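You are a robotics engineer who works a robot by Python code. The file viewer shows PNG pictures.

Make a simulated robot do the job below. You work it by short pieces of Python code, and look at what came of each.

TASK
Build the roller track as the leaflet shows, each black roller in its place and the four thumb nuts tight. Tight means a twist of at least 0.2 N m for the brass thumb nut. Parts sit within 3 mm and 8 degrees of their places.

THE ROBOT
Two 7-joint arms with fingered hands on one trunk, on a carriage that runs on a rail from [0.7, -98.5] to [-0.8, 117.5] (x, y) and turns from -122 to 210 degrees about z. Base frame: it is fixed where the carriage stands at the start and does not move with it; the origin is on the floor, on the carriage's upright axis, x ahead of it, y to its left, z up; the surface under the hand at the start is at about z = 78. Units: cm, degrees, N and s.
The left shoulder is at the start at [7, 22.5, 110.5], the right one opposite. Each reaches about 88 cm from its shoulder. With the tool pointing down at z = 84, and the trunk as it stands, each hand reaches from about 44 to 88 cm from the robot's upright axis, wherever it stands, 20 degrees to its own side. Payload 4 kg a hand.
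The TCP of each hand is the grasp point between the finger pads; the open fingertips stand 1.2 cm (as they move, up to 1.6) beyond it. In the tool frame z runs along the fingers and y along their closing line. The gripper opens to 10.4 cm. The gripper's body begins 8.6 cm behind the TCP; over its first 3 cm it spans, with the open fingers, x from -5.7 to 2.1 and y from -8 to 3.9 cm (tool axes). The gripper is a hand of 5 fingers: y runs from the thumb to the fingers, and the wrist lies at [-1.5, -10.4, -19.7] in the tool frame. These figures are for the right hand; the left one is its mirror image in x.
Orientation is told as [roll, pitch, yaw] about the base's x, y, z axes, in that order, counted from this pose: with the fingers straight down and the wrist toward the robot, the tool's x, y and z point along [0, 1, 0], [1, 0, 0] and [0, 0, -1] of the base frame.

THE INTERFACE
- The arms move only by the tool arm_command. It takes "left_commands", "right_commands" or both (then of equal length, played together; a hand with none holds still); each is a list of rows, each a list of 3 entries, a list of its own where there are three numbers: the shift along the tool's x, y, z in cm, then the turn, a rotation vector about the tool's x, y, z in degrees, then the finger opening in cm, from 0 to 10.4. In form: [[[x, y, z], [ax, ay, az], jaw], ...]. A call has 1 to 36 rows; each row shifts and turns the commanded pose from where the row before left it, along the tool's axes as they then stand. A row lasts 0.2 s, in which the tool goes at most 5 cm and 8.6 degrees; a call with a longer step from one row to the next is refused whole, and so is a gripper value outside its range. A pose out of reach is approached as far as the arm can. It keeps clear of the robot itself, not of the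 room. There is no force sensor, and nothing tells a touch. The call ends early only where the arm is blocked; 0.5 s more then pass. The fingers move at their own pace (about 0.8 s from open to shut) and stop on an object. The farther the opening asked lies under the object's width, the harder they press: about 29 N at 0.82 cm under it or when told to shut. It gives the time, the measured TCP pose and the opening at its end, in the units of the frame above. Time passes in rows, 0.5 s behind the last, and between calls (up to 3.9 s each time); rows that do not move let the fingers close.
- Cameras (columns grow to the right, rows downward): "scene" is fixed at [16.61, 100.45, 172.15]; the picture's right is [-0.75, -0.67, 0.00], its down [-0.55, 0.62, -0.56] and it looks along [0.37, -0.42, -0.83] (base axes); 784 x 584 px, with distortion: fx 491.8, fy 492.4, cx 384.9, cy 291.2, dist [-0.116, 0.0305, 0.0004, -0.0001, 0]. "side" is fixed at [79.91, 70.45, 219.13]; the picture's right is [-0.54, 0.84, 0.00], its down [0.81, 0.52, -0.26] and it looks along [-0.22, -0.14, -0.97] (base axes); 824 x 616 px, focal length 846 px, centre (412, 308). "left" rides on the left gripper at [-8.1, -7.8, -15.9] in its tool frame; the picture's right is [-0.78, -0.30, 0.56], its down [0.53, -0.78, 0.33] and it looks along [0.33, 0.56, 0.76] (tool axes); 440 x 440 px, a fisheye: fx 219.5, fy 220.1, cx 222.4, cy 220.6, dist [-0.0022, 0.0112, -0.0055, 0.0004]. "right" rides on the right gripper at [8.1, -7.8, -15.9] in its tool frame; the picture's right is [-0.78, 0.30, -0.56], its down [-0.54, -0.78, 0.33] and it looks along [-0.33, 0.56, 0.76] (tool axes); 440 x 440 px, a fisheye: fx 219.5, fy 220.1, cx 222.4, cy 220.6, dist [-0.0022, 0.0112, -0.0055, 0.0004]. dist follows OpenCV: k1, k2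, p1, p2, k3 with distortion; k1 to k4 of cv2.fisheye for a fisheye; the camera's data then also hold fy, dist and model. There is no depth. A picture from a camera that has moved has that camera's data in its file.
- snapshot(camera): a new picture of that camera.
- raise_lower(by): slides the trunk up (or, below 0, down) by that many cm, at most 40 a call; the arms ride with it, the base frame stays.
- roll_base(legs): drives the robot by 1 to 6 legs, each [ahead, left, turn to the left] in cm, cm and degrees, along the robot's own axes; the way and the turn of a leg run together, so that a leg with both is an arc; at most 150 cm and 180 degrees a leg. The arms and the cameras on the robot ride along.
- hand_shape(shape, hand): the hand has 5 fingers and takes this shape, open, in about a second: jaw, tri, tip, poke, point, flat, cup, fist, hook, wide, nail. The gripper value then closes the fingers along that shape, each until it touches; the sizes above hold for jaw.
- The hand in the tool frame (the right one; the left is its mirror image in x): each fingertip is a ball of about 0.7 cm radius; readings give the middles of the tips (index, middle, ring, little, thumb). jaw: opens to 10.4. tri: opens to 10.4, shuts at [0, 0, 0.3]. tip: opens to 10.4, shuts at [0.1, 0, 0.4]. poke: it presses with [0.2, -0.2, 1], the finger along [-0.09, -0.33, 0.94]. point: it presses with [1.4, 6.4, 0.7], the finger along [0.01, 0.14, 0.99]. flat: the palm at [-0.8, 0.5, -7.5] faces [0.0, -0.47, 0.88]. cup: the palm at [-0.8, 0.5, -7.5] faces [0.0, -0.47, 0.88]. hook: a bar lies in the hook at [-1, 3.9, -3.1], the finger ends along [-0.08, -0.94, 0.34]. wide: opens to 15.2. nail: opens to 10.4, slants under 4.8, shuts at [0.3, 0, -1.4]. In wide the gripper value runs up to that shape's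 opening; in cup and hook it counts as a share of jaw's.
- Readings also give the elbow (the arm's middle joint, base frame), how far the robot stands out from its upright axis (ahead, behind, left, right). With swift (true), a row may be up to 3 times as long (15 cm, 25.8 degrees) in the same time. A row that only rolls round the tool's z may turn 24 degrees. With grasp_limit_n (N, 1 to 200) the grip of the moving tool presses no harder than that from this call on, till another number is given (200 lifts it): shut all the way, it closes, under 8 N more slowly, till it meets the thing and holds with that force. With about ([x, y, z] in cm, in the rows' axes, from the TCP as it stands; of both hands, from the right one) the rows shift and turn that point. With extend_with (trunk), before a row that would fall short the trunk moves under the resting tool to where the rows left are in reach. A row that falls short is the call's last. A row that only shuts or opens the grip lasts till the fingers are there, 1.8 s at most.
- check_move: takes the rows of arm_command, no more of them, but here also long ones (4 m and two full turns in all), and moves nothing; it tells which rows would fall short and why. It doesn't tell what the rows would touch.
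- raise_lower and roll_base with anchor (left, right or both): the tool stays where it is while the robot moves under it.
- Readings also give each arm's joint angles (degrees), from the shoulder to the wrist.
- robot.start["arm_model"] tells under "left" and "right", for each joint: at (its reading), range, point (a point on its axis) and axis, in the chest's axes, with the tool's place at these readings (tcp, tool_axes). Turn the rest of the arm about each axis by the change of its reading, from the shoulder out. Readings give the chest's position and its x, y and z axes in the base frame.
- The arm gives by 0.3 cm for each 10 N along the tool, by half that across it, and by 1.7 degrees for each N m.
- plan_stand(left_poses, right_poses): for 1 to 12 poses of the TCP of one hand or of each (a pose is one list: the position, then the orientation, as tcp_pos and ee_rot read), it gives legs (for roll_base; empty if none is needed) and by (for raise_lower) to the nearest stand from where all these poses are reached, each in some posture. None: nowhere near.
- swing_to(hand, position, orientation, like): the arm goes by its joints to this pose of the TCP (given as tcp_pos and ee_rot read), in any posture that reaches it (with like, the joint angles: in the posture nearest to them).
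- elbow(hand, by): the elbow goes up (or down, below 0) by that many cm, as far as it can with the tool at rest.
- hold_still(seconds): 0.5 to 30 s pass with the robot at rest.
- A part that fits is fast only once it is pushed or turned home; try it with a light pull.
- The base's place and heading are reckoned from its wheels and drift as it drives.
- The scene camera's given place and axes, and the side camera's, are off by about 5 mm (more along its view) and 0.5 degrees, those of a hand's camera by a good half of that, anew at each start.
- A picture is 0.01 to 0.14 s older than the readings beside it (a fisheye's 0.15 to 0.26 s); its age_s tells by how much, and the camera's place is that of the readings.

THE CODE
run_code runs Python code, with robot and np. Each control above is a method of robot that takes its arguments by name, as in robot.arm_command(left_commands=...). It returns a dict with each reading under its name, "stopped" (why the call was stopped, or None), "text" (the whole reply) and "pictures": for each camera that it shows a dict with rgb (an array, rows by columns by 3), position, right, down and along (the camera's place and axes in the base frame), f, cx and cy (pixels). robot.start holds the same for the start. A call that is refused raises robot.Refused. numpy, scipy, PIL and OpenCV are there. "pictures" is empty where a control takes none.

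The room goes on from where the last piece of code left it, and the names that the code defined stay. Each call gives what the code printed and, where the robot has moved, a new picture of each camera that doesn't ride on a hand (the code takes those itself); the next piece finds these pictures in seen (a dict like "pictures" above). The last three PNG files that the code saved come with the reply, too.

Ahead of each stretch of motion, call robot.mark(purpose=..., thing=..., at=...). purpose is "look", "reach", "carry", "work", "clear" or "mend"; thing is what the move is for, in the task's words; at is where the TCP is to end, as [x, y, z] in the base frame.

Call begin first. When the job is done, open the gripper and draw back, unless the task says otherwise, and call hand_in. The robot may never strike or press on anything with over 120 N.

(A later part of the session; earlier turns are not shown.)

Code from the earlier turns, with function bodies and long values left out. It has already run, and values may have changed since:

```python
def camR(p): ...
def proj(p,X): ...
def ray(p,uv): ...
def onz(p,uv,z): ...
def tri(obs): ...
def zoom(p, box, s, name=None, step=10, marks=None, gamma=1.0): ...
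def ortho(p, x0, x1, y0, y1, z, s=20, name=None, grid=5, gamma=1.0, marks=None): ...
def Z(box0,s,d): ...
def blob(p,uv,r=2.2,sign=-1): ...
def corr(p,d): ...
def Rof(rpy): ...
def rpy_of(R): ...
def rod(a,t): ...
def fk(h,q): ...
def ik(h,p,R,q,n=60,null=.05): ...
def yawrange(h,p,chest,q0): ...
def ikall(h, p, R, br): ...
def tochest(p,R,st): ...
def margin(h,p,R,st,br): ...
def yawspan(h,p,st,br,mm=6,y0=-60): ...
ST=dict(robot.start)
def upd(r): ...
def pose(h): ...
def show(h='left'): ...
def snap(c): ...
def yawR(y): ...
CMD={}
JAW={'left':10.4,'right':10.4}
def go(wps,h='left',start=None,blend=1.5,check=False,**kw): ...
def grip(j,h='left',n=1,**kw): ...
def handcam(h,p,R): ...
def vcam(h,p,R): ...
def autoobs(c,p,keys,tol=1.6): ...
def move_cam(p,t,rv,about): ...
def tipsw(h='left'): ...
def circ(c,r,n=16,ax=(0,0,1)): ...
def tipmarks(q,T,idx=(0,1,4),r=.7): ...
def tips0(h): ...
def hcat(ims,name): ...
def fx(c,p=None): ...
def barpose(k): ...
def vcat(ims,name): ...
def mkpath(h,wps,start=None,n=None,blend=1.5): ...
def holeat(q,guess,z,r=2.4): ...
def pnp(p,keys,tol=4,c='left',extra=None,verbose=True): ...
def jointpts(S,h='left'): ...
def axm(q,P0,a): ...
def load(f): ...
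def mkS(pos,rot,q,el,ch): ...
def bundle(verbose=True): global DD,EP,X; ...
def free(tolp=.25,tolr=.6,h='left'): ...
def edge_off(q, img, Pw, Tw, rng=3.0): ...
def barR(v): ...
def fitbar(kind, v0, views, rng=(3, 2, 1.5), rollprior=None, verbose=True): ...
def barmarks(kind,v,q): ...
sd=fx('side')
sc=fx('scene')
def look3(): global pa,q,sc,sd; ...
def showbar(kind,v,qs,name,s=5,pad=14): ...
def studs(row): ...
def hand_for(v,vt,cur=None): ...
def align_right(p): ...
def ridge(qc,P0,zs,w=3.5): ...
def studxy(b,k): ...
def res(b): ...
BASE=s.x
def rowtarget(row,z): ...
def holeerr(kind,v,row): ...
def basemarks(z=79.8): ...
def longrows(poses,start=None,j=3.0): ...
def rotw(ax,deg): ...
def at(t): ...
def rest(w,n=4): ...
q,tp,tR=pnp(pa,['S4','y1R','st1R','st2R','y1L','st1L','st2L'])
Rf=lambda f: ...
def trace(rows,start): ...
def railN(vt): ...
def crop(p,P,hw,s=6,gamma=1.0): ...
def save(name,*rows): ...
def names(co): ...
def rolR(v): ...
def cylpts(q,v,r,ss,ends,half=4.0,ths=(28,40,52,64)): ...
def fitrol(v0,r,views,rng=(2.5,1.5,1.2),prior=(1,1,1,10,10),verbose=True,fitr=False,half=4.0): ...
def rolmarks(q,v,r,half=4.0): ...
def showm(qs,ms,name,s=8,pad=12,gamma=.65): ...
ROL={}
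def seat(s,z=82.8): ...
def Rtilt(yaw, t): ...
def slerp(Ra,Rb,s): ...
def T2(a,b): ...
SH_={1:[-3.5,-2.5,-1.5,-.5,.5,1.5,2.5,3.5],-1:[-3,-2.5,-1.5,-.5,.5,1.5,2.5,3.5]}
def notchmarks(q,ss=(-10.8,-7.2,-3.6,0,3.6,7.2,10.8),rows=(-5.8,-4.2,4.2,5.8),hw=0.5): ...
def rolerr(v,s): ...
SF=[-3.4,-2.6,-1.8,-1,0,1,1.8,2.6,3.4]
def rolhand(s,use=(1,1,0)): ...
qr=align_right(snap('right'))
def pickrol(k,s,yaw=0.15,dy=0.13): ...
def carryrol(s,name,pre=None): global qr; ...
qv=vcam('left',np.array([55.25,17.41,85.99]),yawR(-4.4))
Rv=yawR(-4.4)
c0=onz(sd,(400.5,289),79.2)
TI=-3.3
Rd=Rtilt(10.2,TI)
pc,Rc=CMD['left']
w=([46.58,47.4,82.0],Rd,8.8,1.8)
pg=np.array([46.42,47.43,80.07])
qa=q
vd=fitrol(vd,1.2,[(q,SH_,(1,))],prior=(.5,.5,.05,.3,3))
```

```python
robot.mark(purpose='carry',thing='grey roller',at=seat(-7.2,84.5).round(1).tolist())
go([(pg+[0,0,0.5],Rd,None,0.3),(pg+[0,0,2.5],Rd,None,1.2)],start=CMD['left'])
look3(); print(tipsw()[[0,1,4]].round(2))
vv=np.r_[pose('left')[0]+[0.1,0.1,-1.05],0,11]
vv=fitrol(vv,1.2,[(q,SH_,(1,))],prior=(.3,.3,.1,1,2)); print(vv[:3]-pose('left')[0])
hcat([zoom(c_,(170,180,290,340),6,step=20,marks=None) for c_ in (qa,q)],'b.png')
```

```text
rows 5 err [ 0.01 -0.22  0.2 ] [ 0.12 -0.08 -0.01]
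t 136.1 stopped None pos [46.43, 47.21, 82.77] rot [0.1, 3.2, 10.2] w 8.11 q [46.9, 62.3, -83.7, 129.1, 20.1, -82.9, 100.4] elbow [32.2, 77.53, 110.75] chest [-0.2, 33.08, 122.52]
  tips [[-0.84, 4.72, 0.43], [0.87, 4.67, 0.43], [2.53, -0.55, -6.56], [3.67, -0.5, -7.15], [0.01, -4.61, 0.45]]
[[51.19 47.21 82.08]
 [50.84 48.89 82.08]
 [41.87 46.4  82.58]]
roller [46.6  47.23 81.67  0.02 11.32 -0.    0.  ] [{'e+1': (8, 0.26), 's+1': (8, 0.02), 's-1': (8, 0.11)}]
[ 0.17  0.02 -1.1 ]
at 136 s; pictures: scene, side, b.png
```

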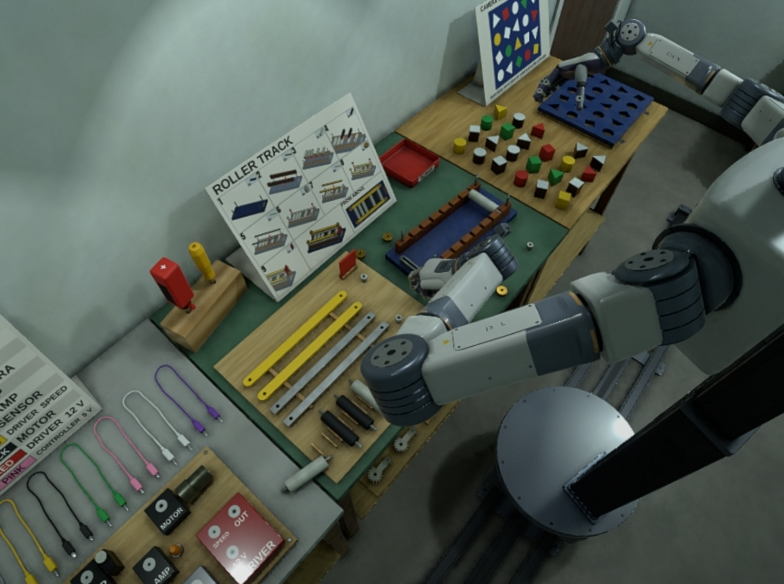

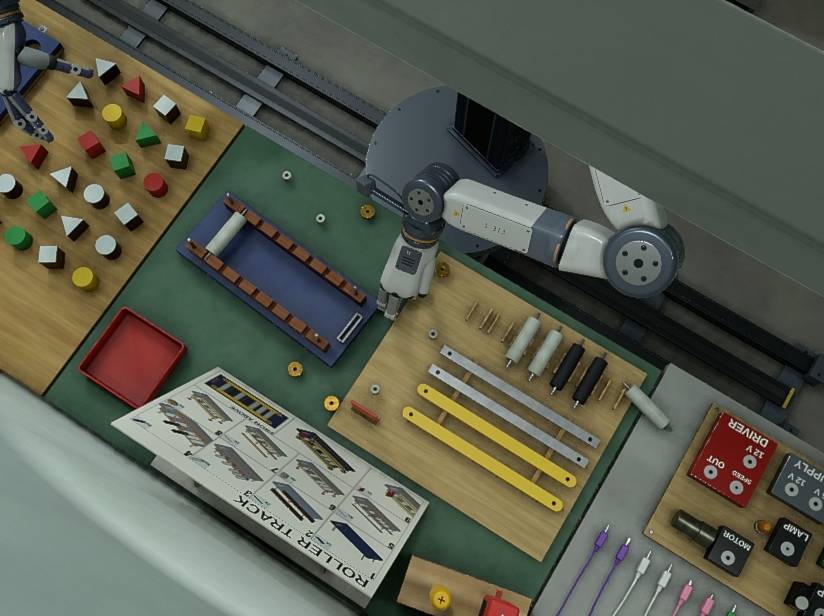

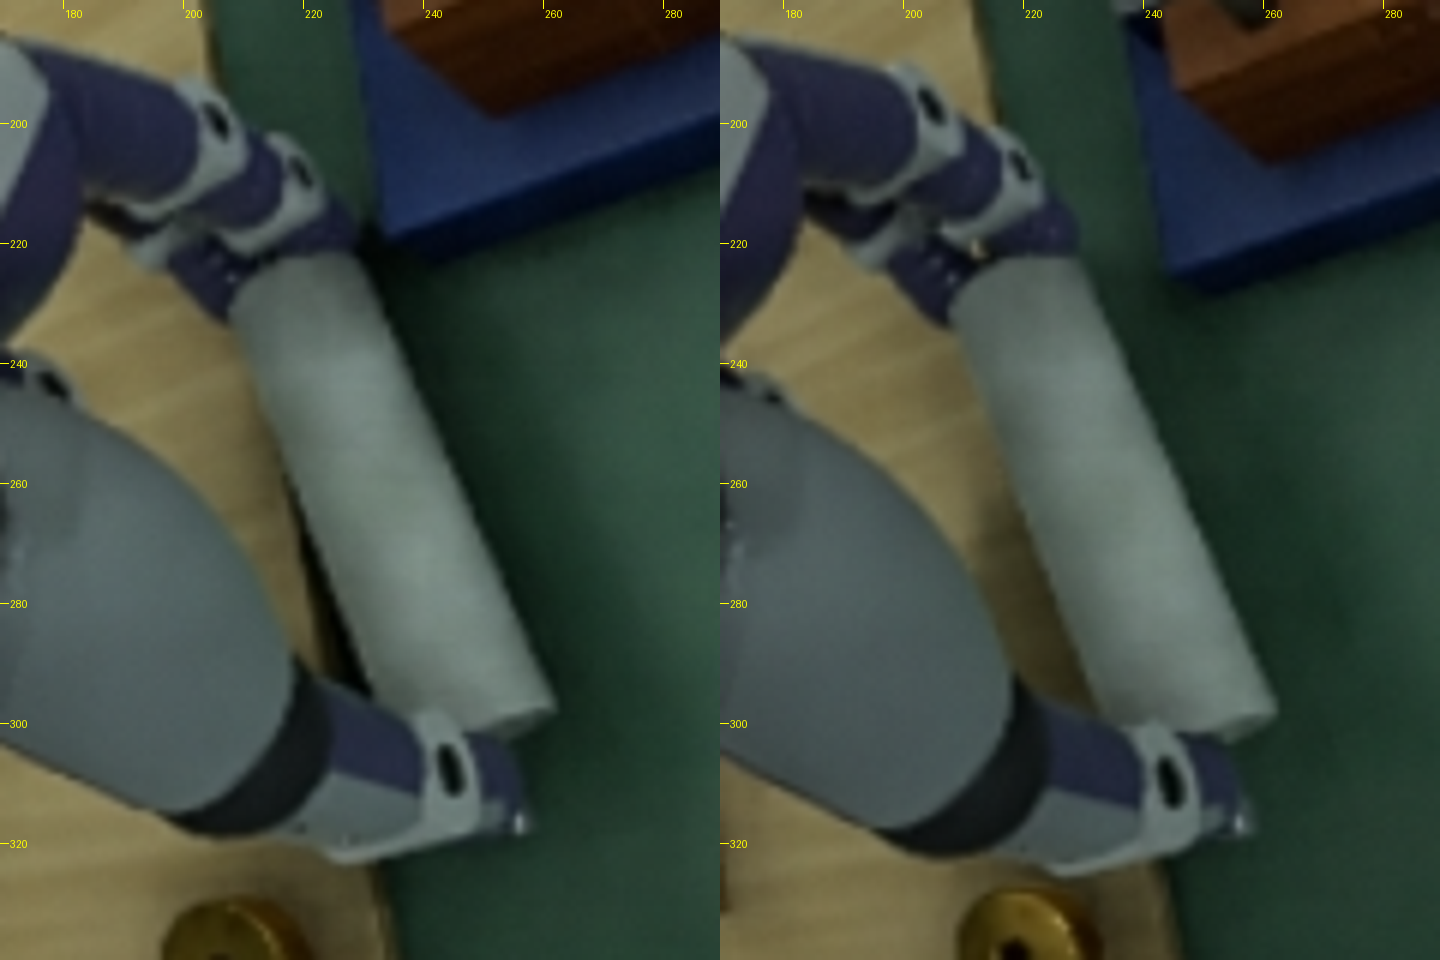

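```python
def rolhand(s,rel=(0.1,0,-1.1),use=(1,1)):
    vv=np.r_[pose('left')[0]+rel,0,BASE[2]]
    vw=[(q,SH_,(1,)),(qr,SF,(1,-1))]
    v_=fitrol(vv,1.2,[a for a,u in zip(vw,use) if u],prior=(.3,.3,.15,1.5,1.5),rng=(2.5,1.5,1.2)); print('err',rolerr(v_,s),'rel',(v_[:3]-pose('left')[0]).round(2)); return v_
def hoverrol(s,pre,dyaw=0,off=(-0.1,0.15,0)):
    global qr
    Rh_=Rtilt(BASE[2]-dyaw,TI); w=(seat(s,85.7)+off,Rh_,None,1.8)
    wps=pre+([(seat(s+3,89.8),Rh_,None,4.5)] if s<8 else [(seat(s,90.3),Rh_,None,3.5)])+[(seat(s,87.3)+off,Rh_,None,3),w]+rest(w,3)
    go(wps,start=CMD['left'])
    look3(); qr=align_right(snap('right'))
    v_=rolhand(s); showm([q,sd,qr],[np.vstack([rolmarks(c_,v_,1.2),notchmarks(c_,(s,))]) for c_ in (q,sd,qr)],'a.png',s=8); return v_
pc,Rc=CMD['left']
v_=hoverrol(-7.2,[(pc+[0.5,-0.5,6.5],Rc,None,3),([53,39,90.5],Rtilt(-5.4,TI),None,4.5)],dyaw=1.0,off=(-0.17,0.15,0))
```

```text
rows 13 err [ 0.18 -0.17  0.09] [ 0.1  -0.01 -0.12]
t 138.8 stopped None pos [55.49, 21.1, 85.79] rot [0.1, 3.3, -5.5] w 8.1 q [62.2, 20.7, -82.7, 94.1, 30.5, -84.4, 83.5] elbow [42.49, 55.35, 107.51] chest [-0.2, 33.08, 122.56]
  tips [[-0.84, 4.72, 0.43], [0.87, 4.67, 0.43], [2.53, -0.55, -6.56], [3.67, -0.5, -7.15], [0.01, -4.61, 0.45]]
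right shift [[-0.5299999713897705, 0.05999999865889549], [-0.6399999856948853, -0.07000000029802322], [-0.699999988079071, 0.07000000029802322]]
roller [55.6  21.23 84.82 -2.05 -3.48 -0.    0.  ] [{'e+1': (8, 0.21), 's+1': (8, 0.19), 's-1': (8, 0.04)}, {'e+1': (8, 0.3), 'e-1': (8, 0.27), 's+1': (9, 0.18), 's-1': (9, 0.2)}]
err [ 0.11  0.12  2.02 -2.05  0.9 ] rel [ 0.11  0.13 -0.97]
at 139 s; pictures: scene, side, a.png
```

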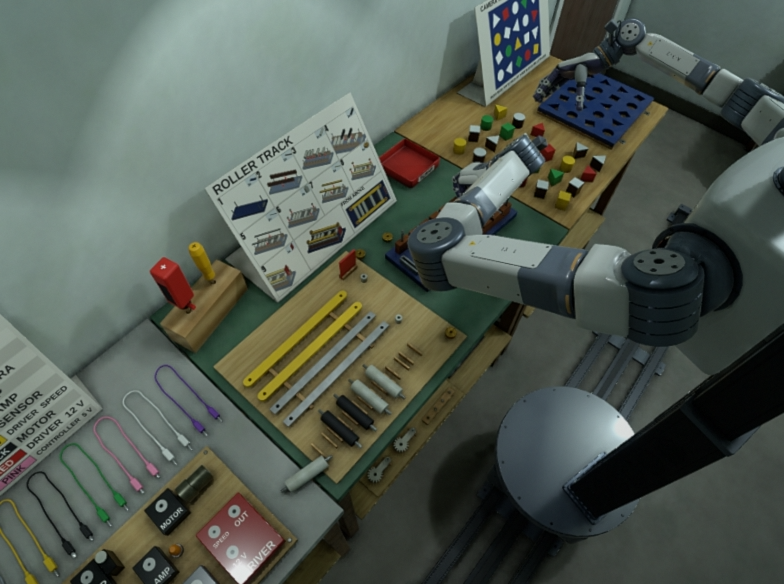

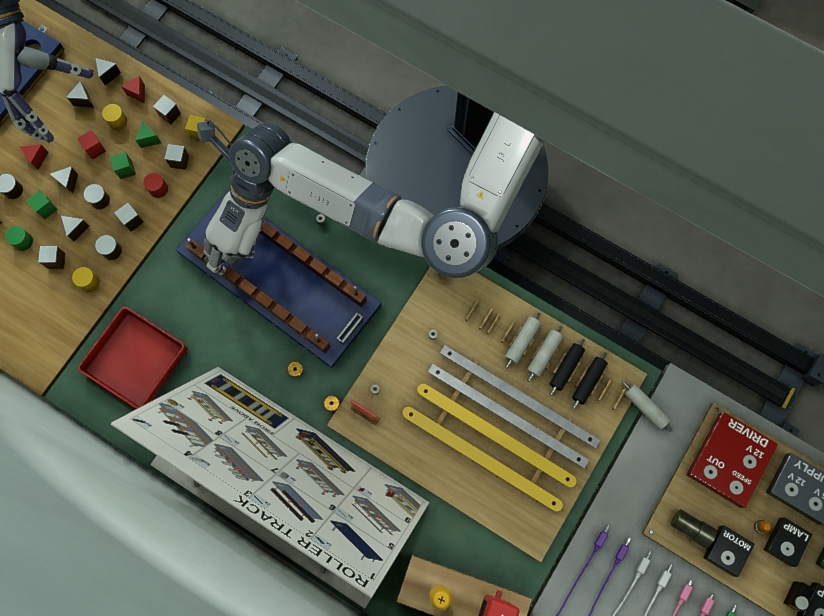

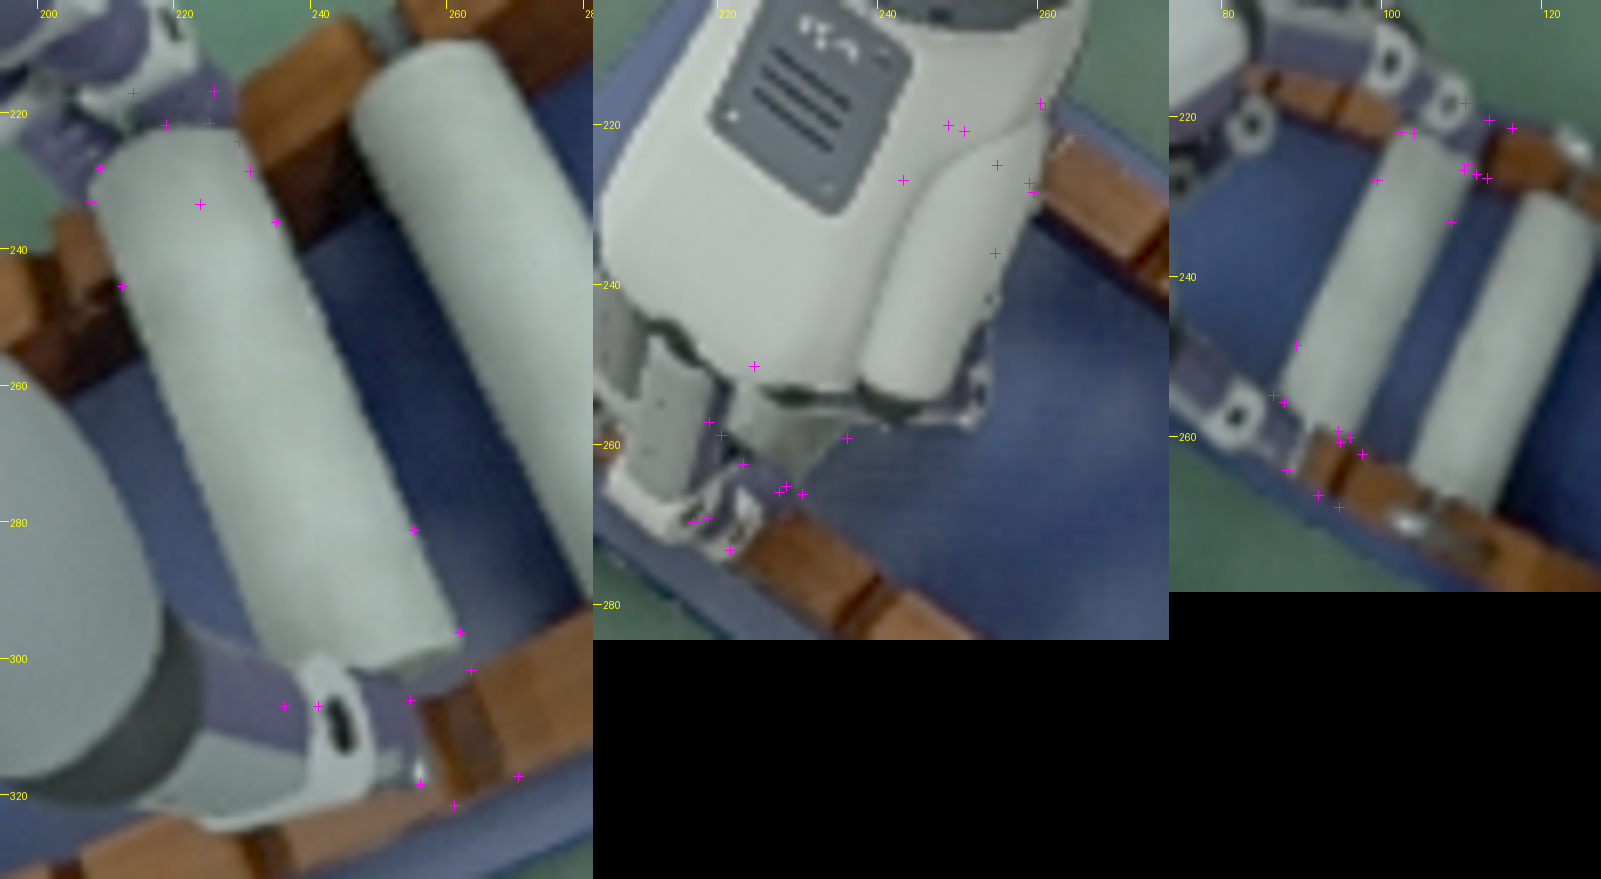

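```python
def placerol(s,dxy,name,z=84.5):
    global qr
    pc,Rc=CMD['left']; pc=pc+[dxy[0],dxy[1],0]; pd=pc.copy(); pd[2]=z
    go([(pc+[0,0,-0.3],Rc,None,0.6),(pd,Rc,None,0.5)],start=CMD['left'])
    robot.mark(purpose='clear',thing=name,at=(pd+[0,0,3]).round(1).tolist())
    grip(8.9)
    look3(); qr=align_right(snap('right'))
    vs_=np.r_[seat(s),0,BASE[2]]
    v_=fitrol(vs_,1.2,[(q,SH_,(1,)),(qr,SF,(1,-1))],prior=(.3,.3,.3,2,2)); print(rolerr(v_,s))
    showm([q,sd,qr],[np.vstack([rolmarks(c_,vs_,1.2),notchmarks(c_,(s,))]) for c_ in (q,sd,qr)],'a.png',s=8)
placerol(-7.2,(-0.1,-0.04),'grey roller')
```

```text
rows 4 err [ 0.13 -0.14  0.44] [-0.03 -0.3   0.08]
t 139.9 stopped None pos [55.34, 21.09, 84.94] rot [0.0, 3.0, -5.3] w 8.07 q [61.1, 20.4, -83.1, 93.3, 29.1, -83.4, 83.9] elbow [42.66, 55.14, 107.27] chest [-0.26, 33.09, 122.56]
  tips [[-0.84, 4.72, 0.43], [0.93, 4.79, 0.32], [2.53, -0.55, -6.56], [3.67, -0.5, -7.15], [0.01, -4.61, 0.45]]
t 141.6 stopped None pos [55.23, 21.05, 84.73] rot [0.0, 2.8, -5.4] w 8.54 q [61.1, 20.3, -83.2, 93.4, 28.9, -83.5, 84.0] elbow [42.77, 55.42, 107.14] chest [-0.32, 33.09, 122.56]
  tips [[-0.91, 5.05, 0.43], [0.84, 5.07, 0.29], [2.53, -0.55, -6.56], [3.67, -0.5, -7.15], [-0.02, -4.97, 0.26]]
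right shift [[-0.23999999463558197, -0.05999999865889549], [-0.44999998807907104, -0.23999999463558197], [-0.5099999904632568, -0.05999999865889549]]
roller [55.54 21.16 82.7   2.22 -5.18  0.03  0.  ] [{'e+1': (8, 0.33), 's+1': (8, 0.08), 's-1': (8, 0.09)}, {'e+1': (7, 0.04), 'e-1': (8, 0.48), 's+1': (9, 0.65), 's-1': (9, 0.15)}]
[ 0.06  0.04 -0.1   2.22 -0.8 ]
at 142 s; pictures: scene, side, a.png
```

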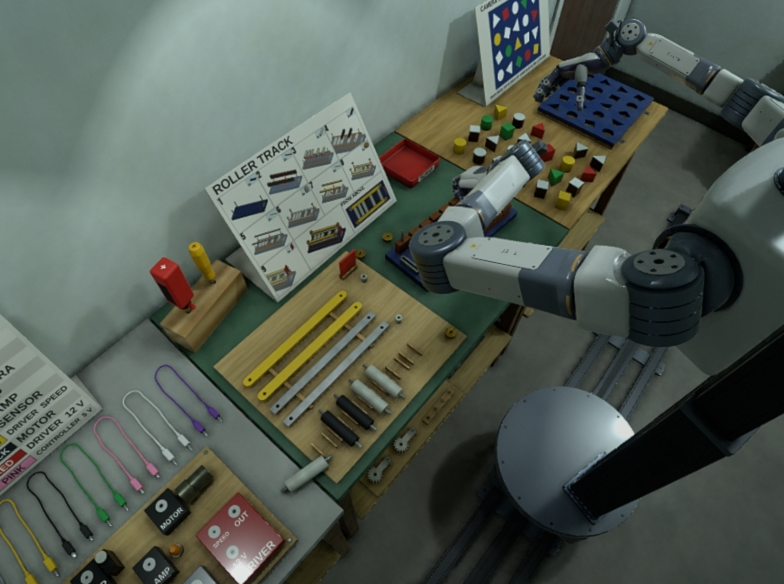

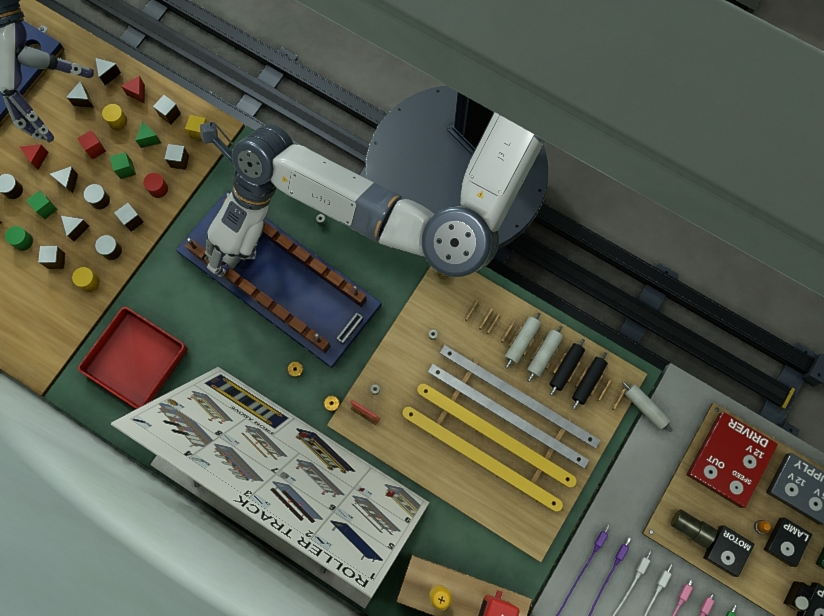

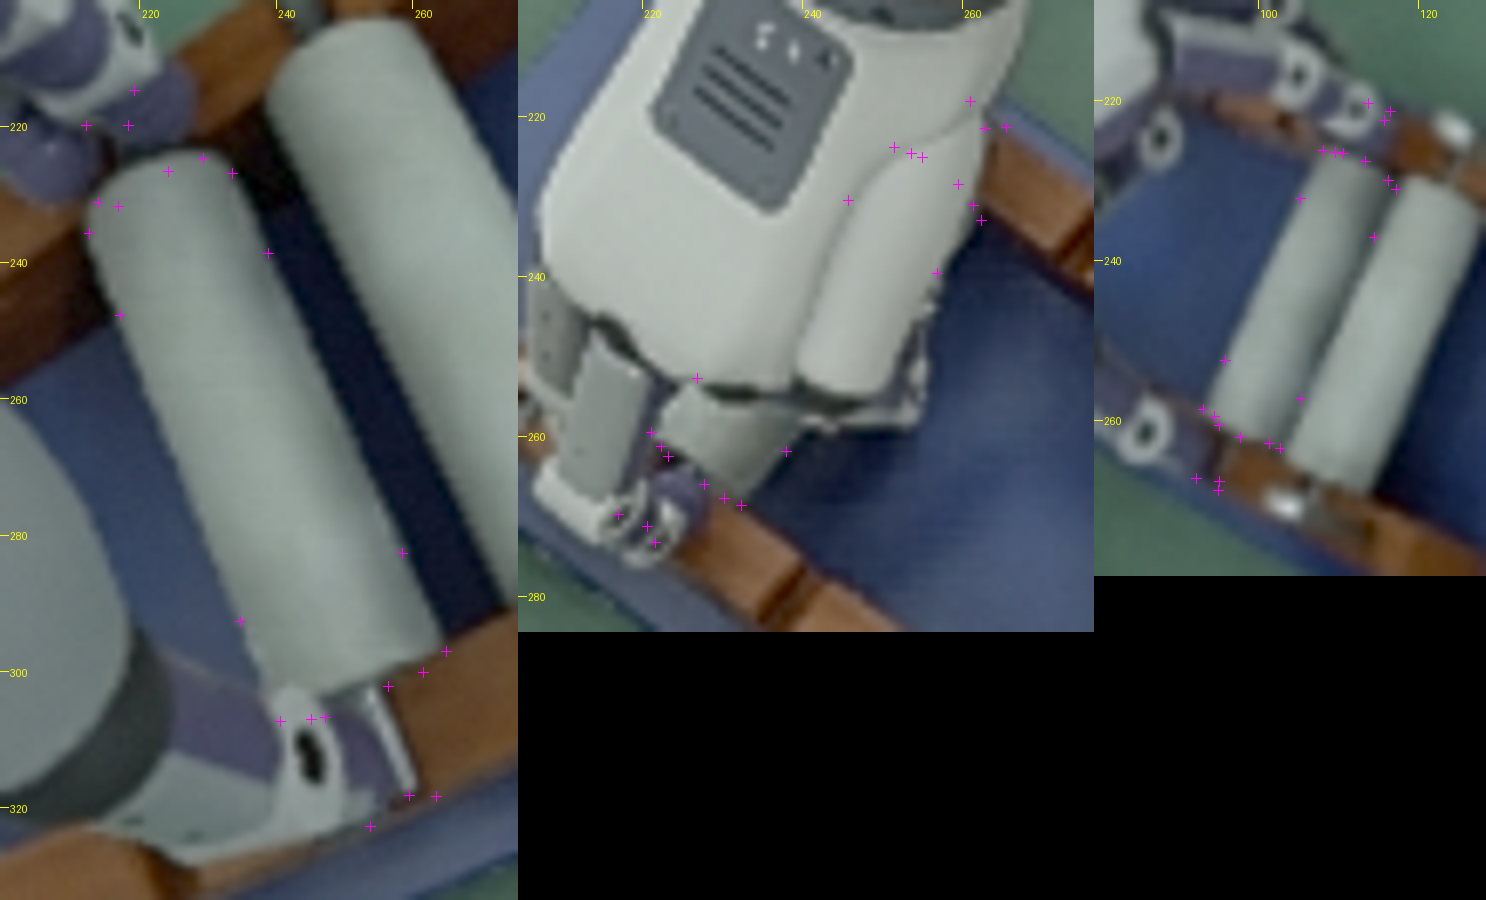

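```python
def pickrol(k,yaw=0.35,dy=0.17,dx=-0.05):
    global qa
    name='black roller' if k[0]=='b' else 'grey roller'
    pc,Rc=CMD['left']; r=ROL[k]; pg=np.array([r[0]+dx,r[1]+dy,80.63]); Rl=Rtilt(yaw,TI)
    robot.mark(purpose='reach',thing=name,at=pg.round(1).tolist())
    s0=(pc-seat(0))[1]
    wps=[(pc+[0,0,2.0],Rc,None,2.0),(seat(min(s0+4,10),89.8),Rc,None,4),([51.5,max(46,pc[1]+8),89.8],Rl,None,4.7),(pg+[0,-0.5,5],Rl,None,4.5),(pg+[0,0,2.4],Rl,None,1.4),(pg,Rl,None,0.8)]
    if s0>6: wps[:2]=[(pc+[0,0,2.0],Rc,None,2.0),(pc+[0,0,5.0],Rc,None,3)]
    go(wps,start=CMD['left'])
    grip(0,grasp_limit_n=12); print(tipsw()[[0,1,4]].round(2))
    look3(); qa=q
    vd=fitrol(r,1.2,[(q,SH_,(1,))],prior=(.5,.5,.05,.3,3)); print('rel',vd[:3]-pose('left')[0])
    zoom(q,(150,170,330,350),4,'b.png',step=50,marks=np.vstack([rolmarks(q,vd,1.2)]+[proj(q,tipsw()[[0,1,4]])]))
    return vd
vd=pickrol('g3')
```

```text
rows 19 err [ 0.02 -0.06  0.1 ] [-0.1   0.1  -0.04]
t 145.9 stopped None pos [43.04, 69.75, 80.73] rot [-0.1, 3.4, 0.3] w 9.04 q [42.7, 99.4, -95.2, 122.4, 9.0, -31.7, 93.7] elbow [18.86, 86.64, 124.94] chest [-0.32, 32.99, 122.38]
  tips [[-0.93, 5.18, 0.41], [0.96, 5.13, 0.41], [2.49, -0.71, -5.51], [3.65, -0.78, -6.21], [0.1, -5.29, 0.33]]
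t 146.6 stopped None pos [43.02, 69.75, 80.72] rot [-0.1, 3.5, 0.2] w 7.89 q [42.6, 99.4, -95.1, 122.4, 9.3, -31.7, 93.3] elbow [18.86, 86.64, 124.94] chest [-0.31, 32.99, 122.38]
  tips [[-0.95, 4.75, 0.44], [0.89, 4.6, 0.39], [2.49, -0.71, -5.51], [3.65, -0.78, -6.21], [-0.05, -4.93, 0.33]]
[[47.74 68.82 79.99]
 [47.58 70.66 80.05]
 [38.08 69.68 80.69]]
roller [43.09 69.78 79.79 -0.02  1.17  0.    0.  ] [{'e+1': (8, 0.06), 's+1': (5, 0.2), 's-1': (8, 0.16)}]
rel [ 0.07  0.03 -0.93]
at 147 s; pictures: scene, side, b.png
```

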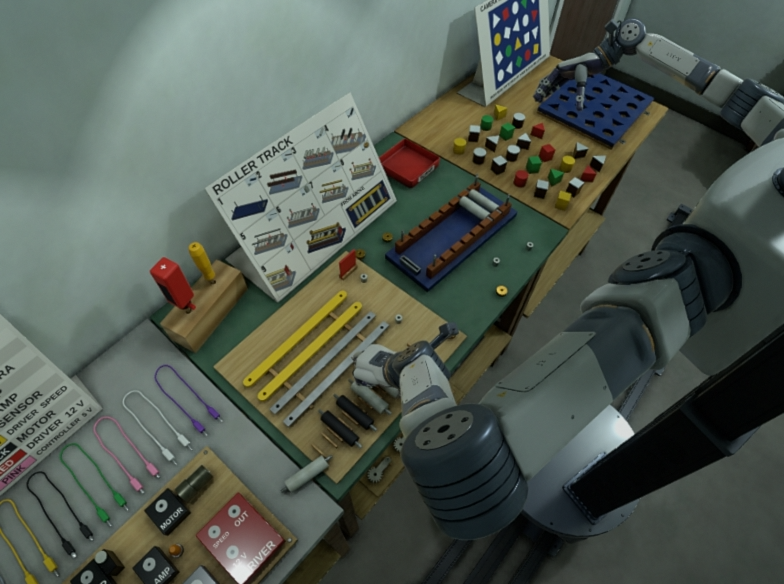

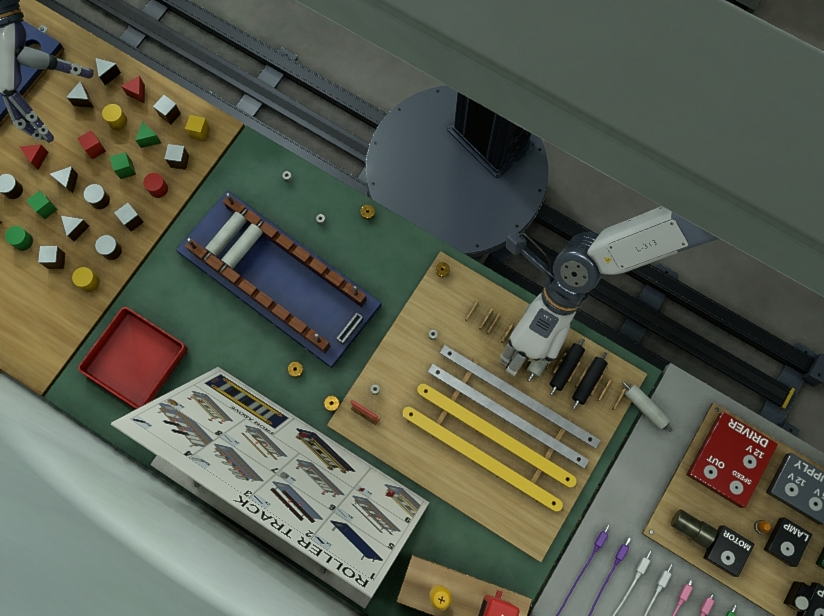

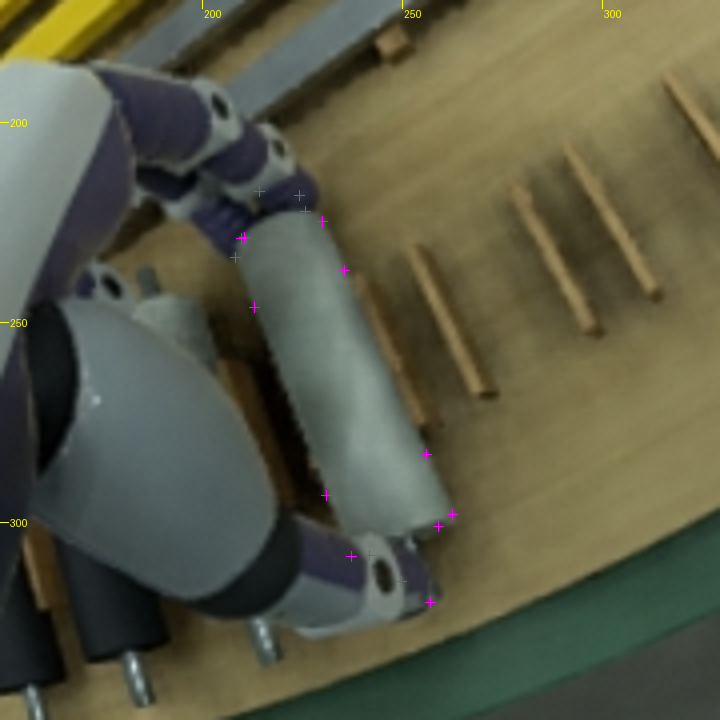

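```python
def liftrol(s,name,yaw0=0.35):
    pc,Rc=CMD['left']; robot.mark(purpose='carry',thing=name,at=seat(s,84.85).round(1).tolist())
    go([(pc+[0,0,0.4],Rc,None,0.2),(pc+[0,0,2.6],Rc,None,1.2)],start=CMD['left'])
    look3()
    vv=fitrol(np.r_[pose('left')[0]+[0.1,0.05,-1.02],0,yaw0+0.7],1.2,[(q,SH_,(1,))],prior=(.3,.3,.08,.7,2)); rel=vv[:3]-pose('left')[0]; print('rel',rel)
    hcat([zoom(c_,(170,180,290,340),5,step=20,marks=None) for c_ in (qa,q)],'b.png')
    return vv,rel
vv,rel=liftrol(-3.6,'grey roller')
if ST['left_grip_width']>7.4 and abs(rel[1])<0.3:
    pc,Rc=CMD['left']
    v_=hoverrol(-3.6,[(pc+[2,-5,6],Rc,None,4),([53,44,90.8],Rtilt(-4,TI),None,4.6)],dyaw=vv[4]-0.3,off=(-0.17,0.15,0))
```

```text
rows 6 err [-0.02  0.02  0.13] [ 0.3  -0.1  -0.07]
t 148.1 stopped None pos [43.0, 69.83, 83.36] rot [0.3, 3.2, 0.3] w 7.88 q [42.2, 103.0, -91.6, 125.8, 14.6, -32.4, 88.8] elbow [17.44, 86.38, 126.5] chest [-0.29, 33.0, 122.38]
  tips [[-0.89, 4.63, 0.45], [0.89, 4.6, 0.39], [2.57, -0.49, -6.52], [3.72, -0.53, -7.06], [0.0, -4.59, 0.34]]
roller [43.02 69.65 82.4  -0.05  1.88  0.   -0.  ] [{'e+1': (8, 0.15), 's+1': (8, 0.13), 's-1': (8, 0.11)}]
rel [ 0.02 -0.18 -0.96]
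rows 16 err [ 0.08 -0.26  0.02] [-0.03 -0.3  -0.04]
t 151.5 stopped None pos [55.67, 24.6, 85.72] rot [0.0, 3.0, -6.0] w 7.87 q [60.0, 26.4, -80.5, 98.9, 29.6, -83.7, 81.1] elbow [42.31, 58.69, 107.3] chest [-0.13, 33.04, 122.56]
  tips [[-0.89, 4.63, 0.45], [0.89, 4.6, 0.39], [2.57, -0.49, -6.52], [3.72, -0.53, -7.06], [0.0, -4.59, 0.34]]
right shift [[-0.41999998688697815, -0.05000000074505806], [-0.6100000143051147, -0.029999999329447746], [-0.6899999976158142, 0.07999999821186066]]
roller [55.75 24.54 84.8   0.53 -5.   -0.    0.  ] [{'e+1': (8, 0.17), 's+1': (8, 0.05), 's-1': (8, 0.09)}, {'e+1': (8, 0.18), 'e-1': (8, 0.34), 's+1': (9, 0.13), 's-1': (9, 0.02)}]
err [ 0.   -0.17  2.    0.53 -0.62] rel [ 0.08 -0.06 -0.92]
at 152 s; pictures: scene, side, b.png, a.png
```

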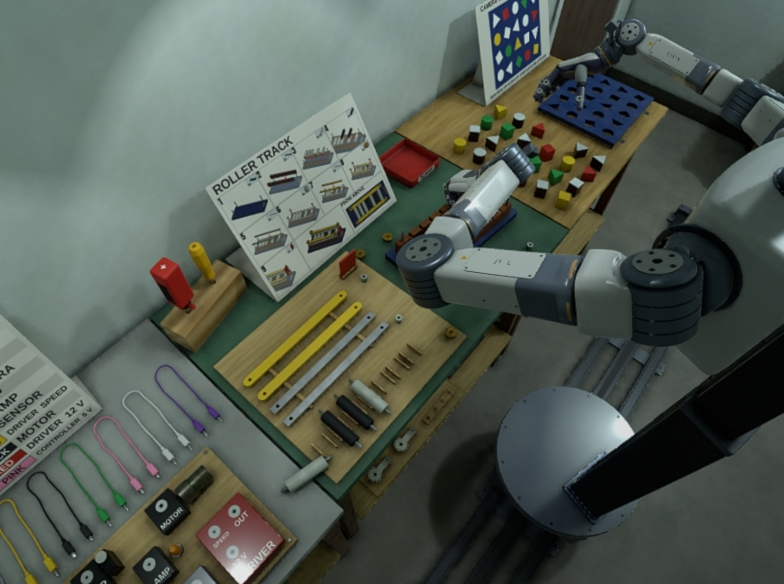

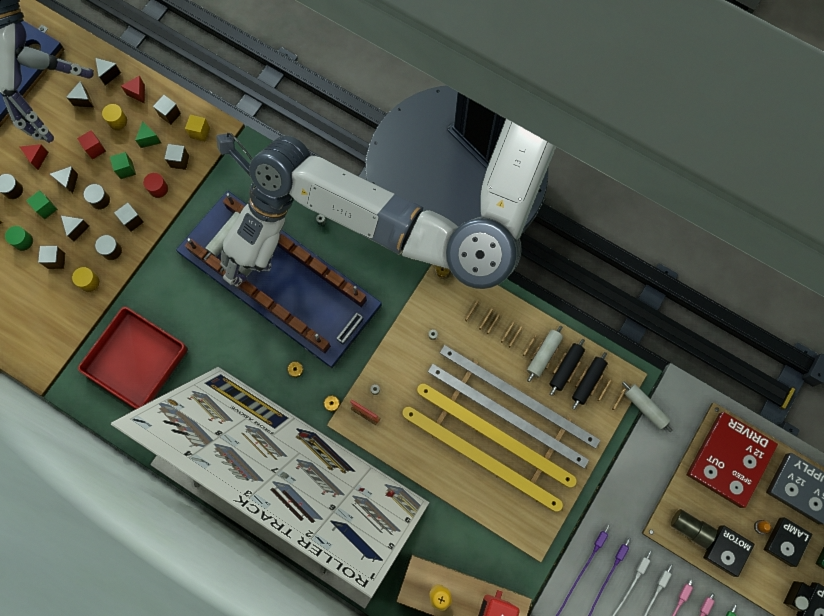

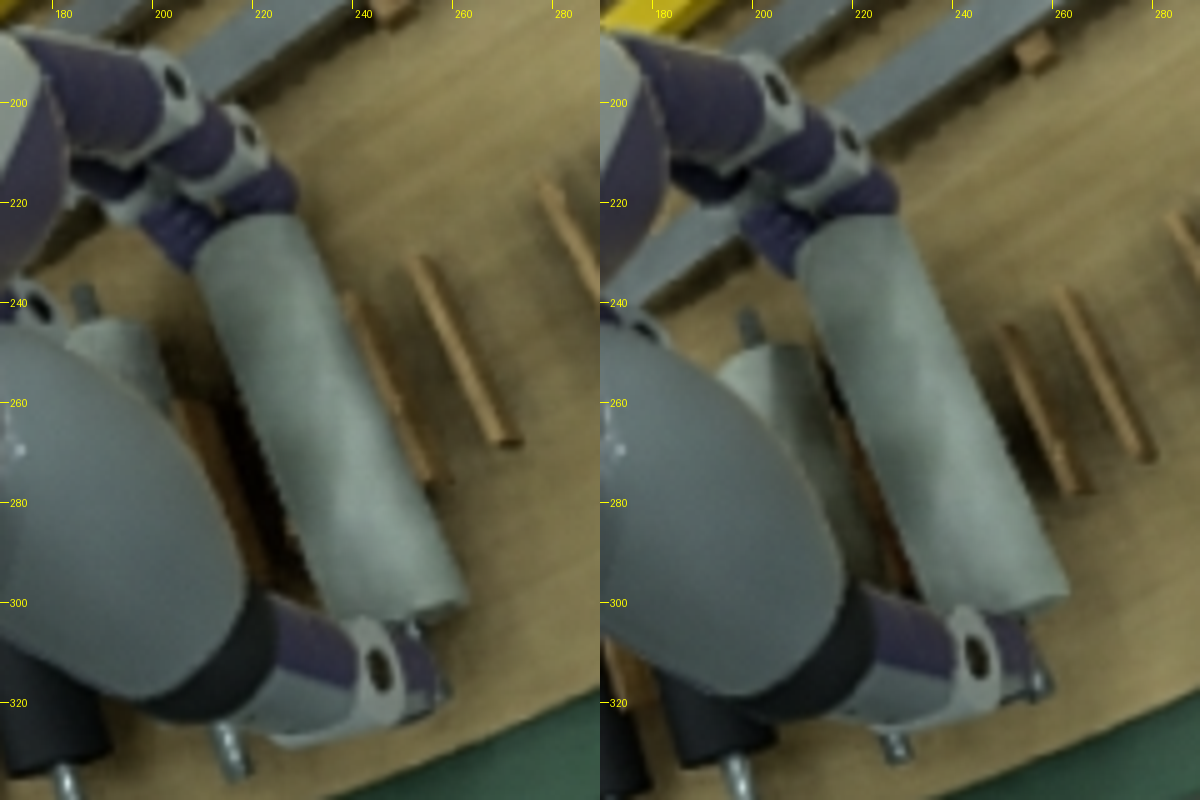

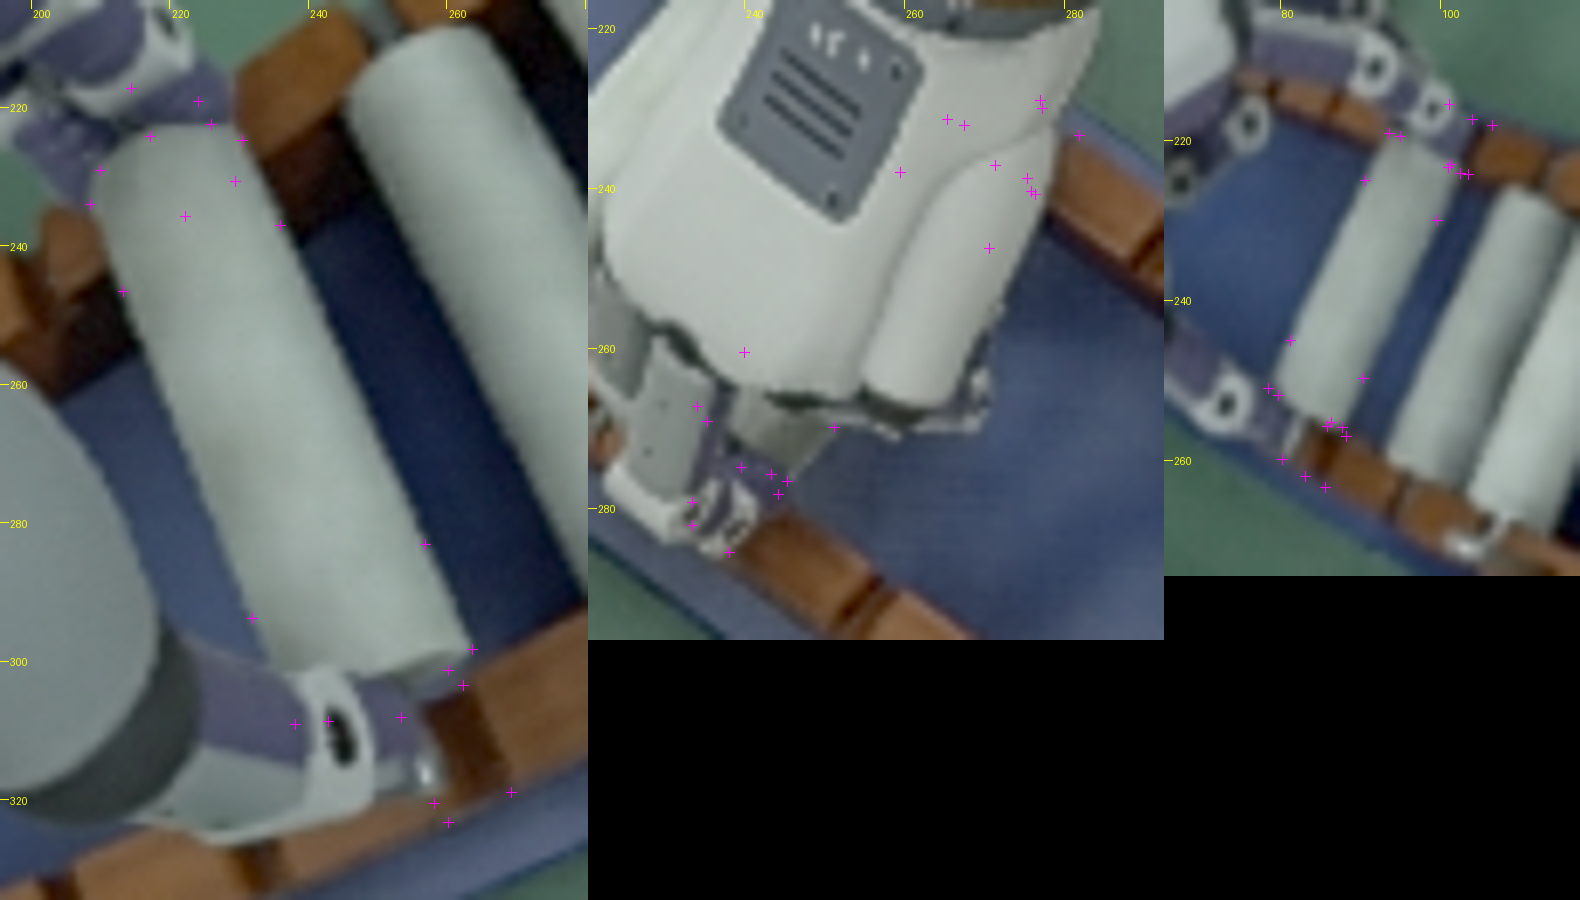

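```python
placerol(-3.6,(0.0,0.15),'grey roller',z=84.75)
```

```text
rows 4 err [ 0.1  -0.15  0.06] [-0.03 -0.3  -0.04]
t 152.6 stopped None pos [55.69, 24.86, 84.81] rot [0.0, 3.0, -6.0] w 7.87 q [59.1, 26.7, -80.8, 98.5, 28.7, -82.7, 81.3] elbow [42.26, 59.0, 106.93] chest [-0.12, 33.05, 122.56]
  tips [[-0.89, 4.63, 0.45], [0.89, 4.6, 0.39], [2.57, -0.49, -6.52], [3.72, -0.53, -7.06], [0.0, -4.59, 0.34]]
t 153.7 stopped None pos [55.66, 24.86, 84.82] rot [0.0, 3.0, -6.0] w 8.61 q [59.1, 26.7, -80.8, 98.6, 28.6, -82.8, 81.3] elbow [42.26, 59.0, 106.93] chest [-0.14, 33.04, 122.56]
  tips [[-0.88, 4.91, 0.34], [0.89, 5.12, 0.4], [2.39, -0.6, -6.49], [3.75, -0.5, -6.81], [-0.01, -5.15, 0.28]]
right shift [[-0.3100000023841858, -0.019999999552965164], [-0.5400000214576721, -0.07000000029802322], [-0.6299999952316284, 0.029999999329447746]]
roller [55.94 24.97 82.55  0.6  -4.46  0.03  0.  ] [{'e+1': (8, 0.19), 's+1': (8, 0.03), 's-1': (8, 0.14)}, {'e+1': (5, 0.15), 's+1': (9, 0.1), 's-1': (9, 0.08)}]
[ 0.16  0.27 -0.25  0.6  -0.08]
at 154 s; pictures: scene, side, a.png
```

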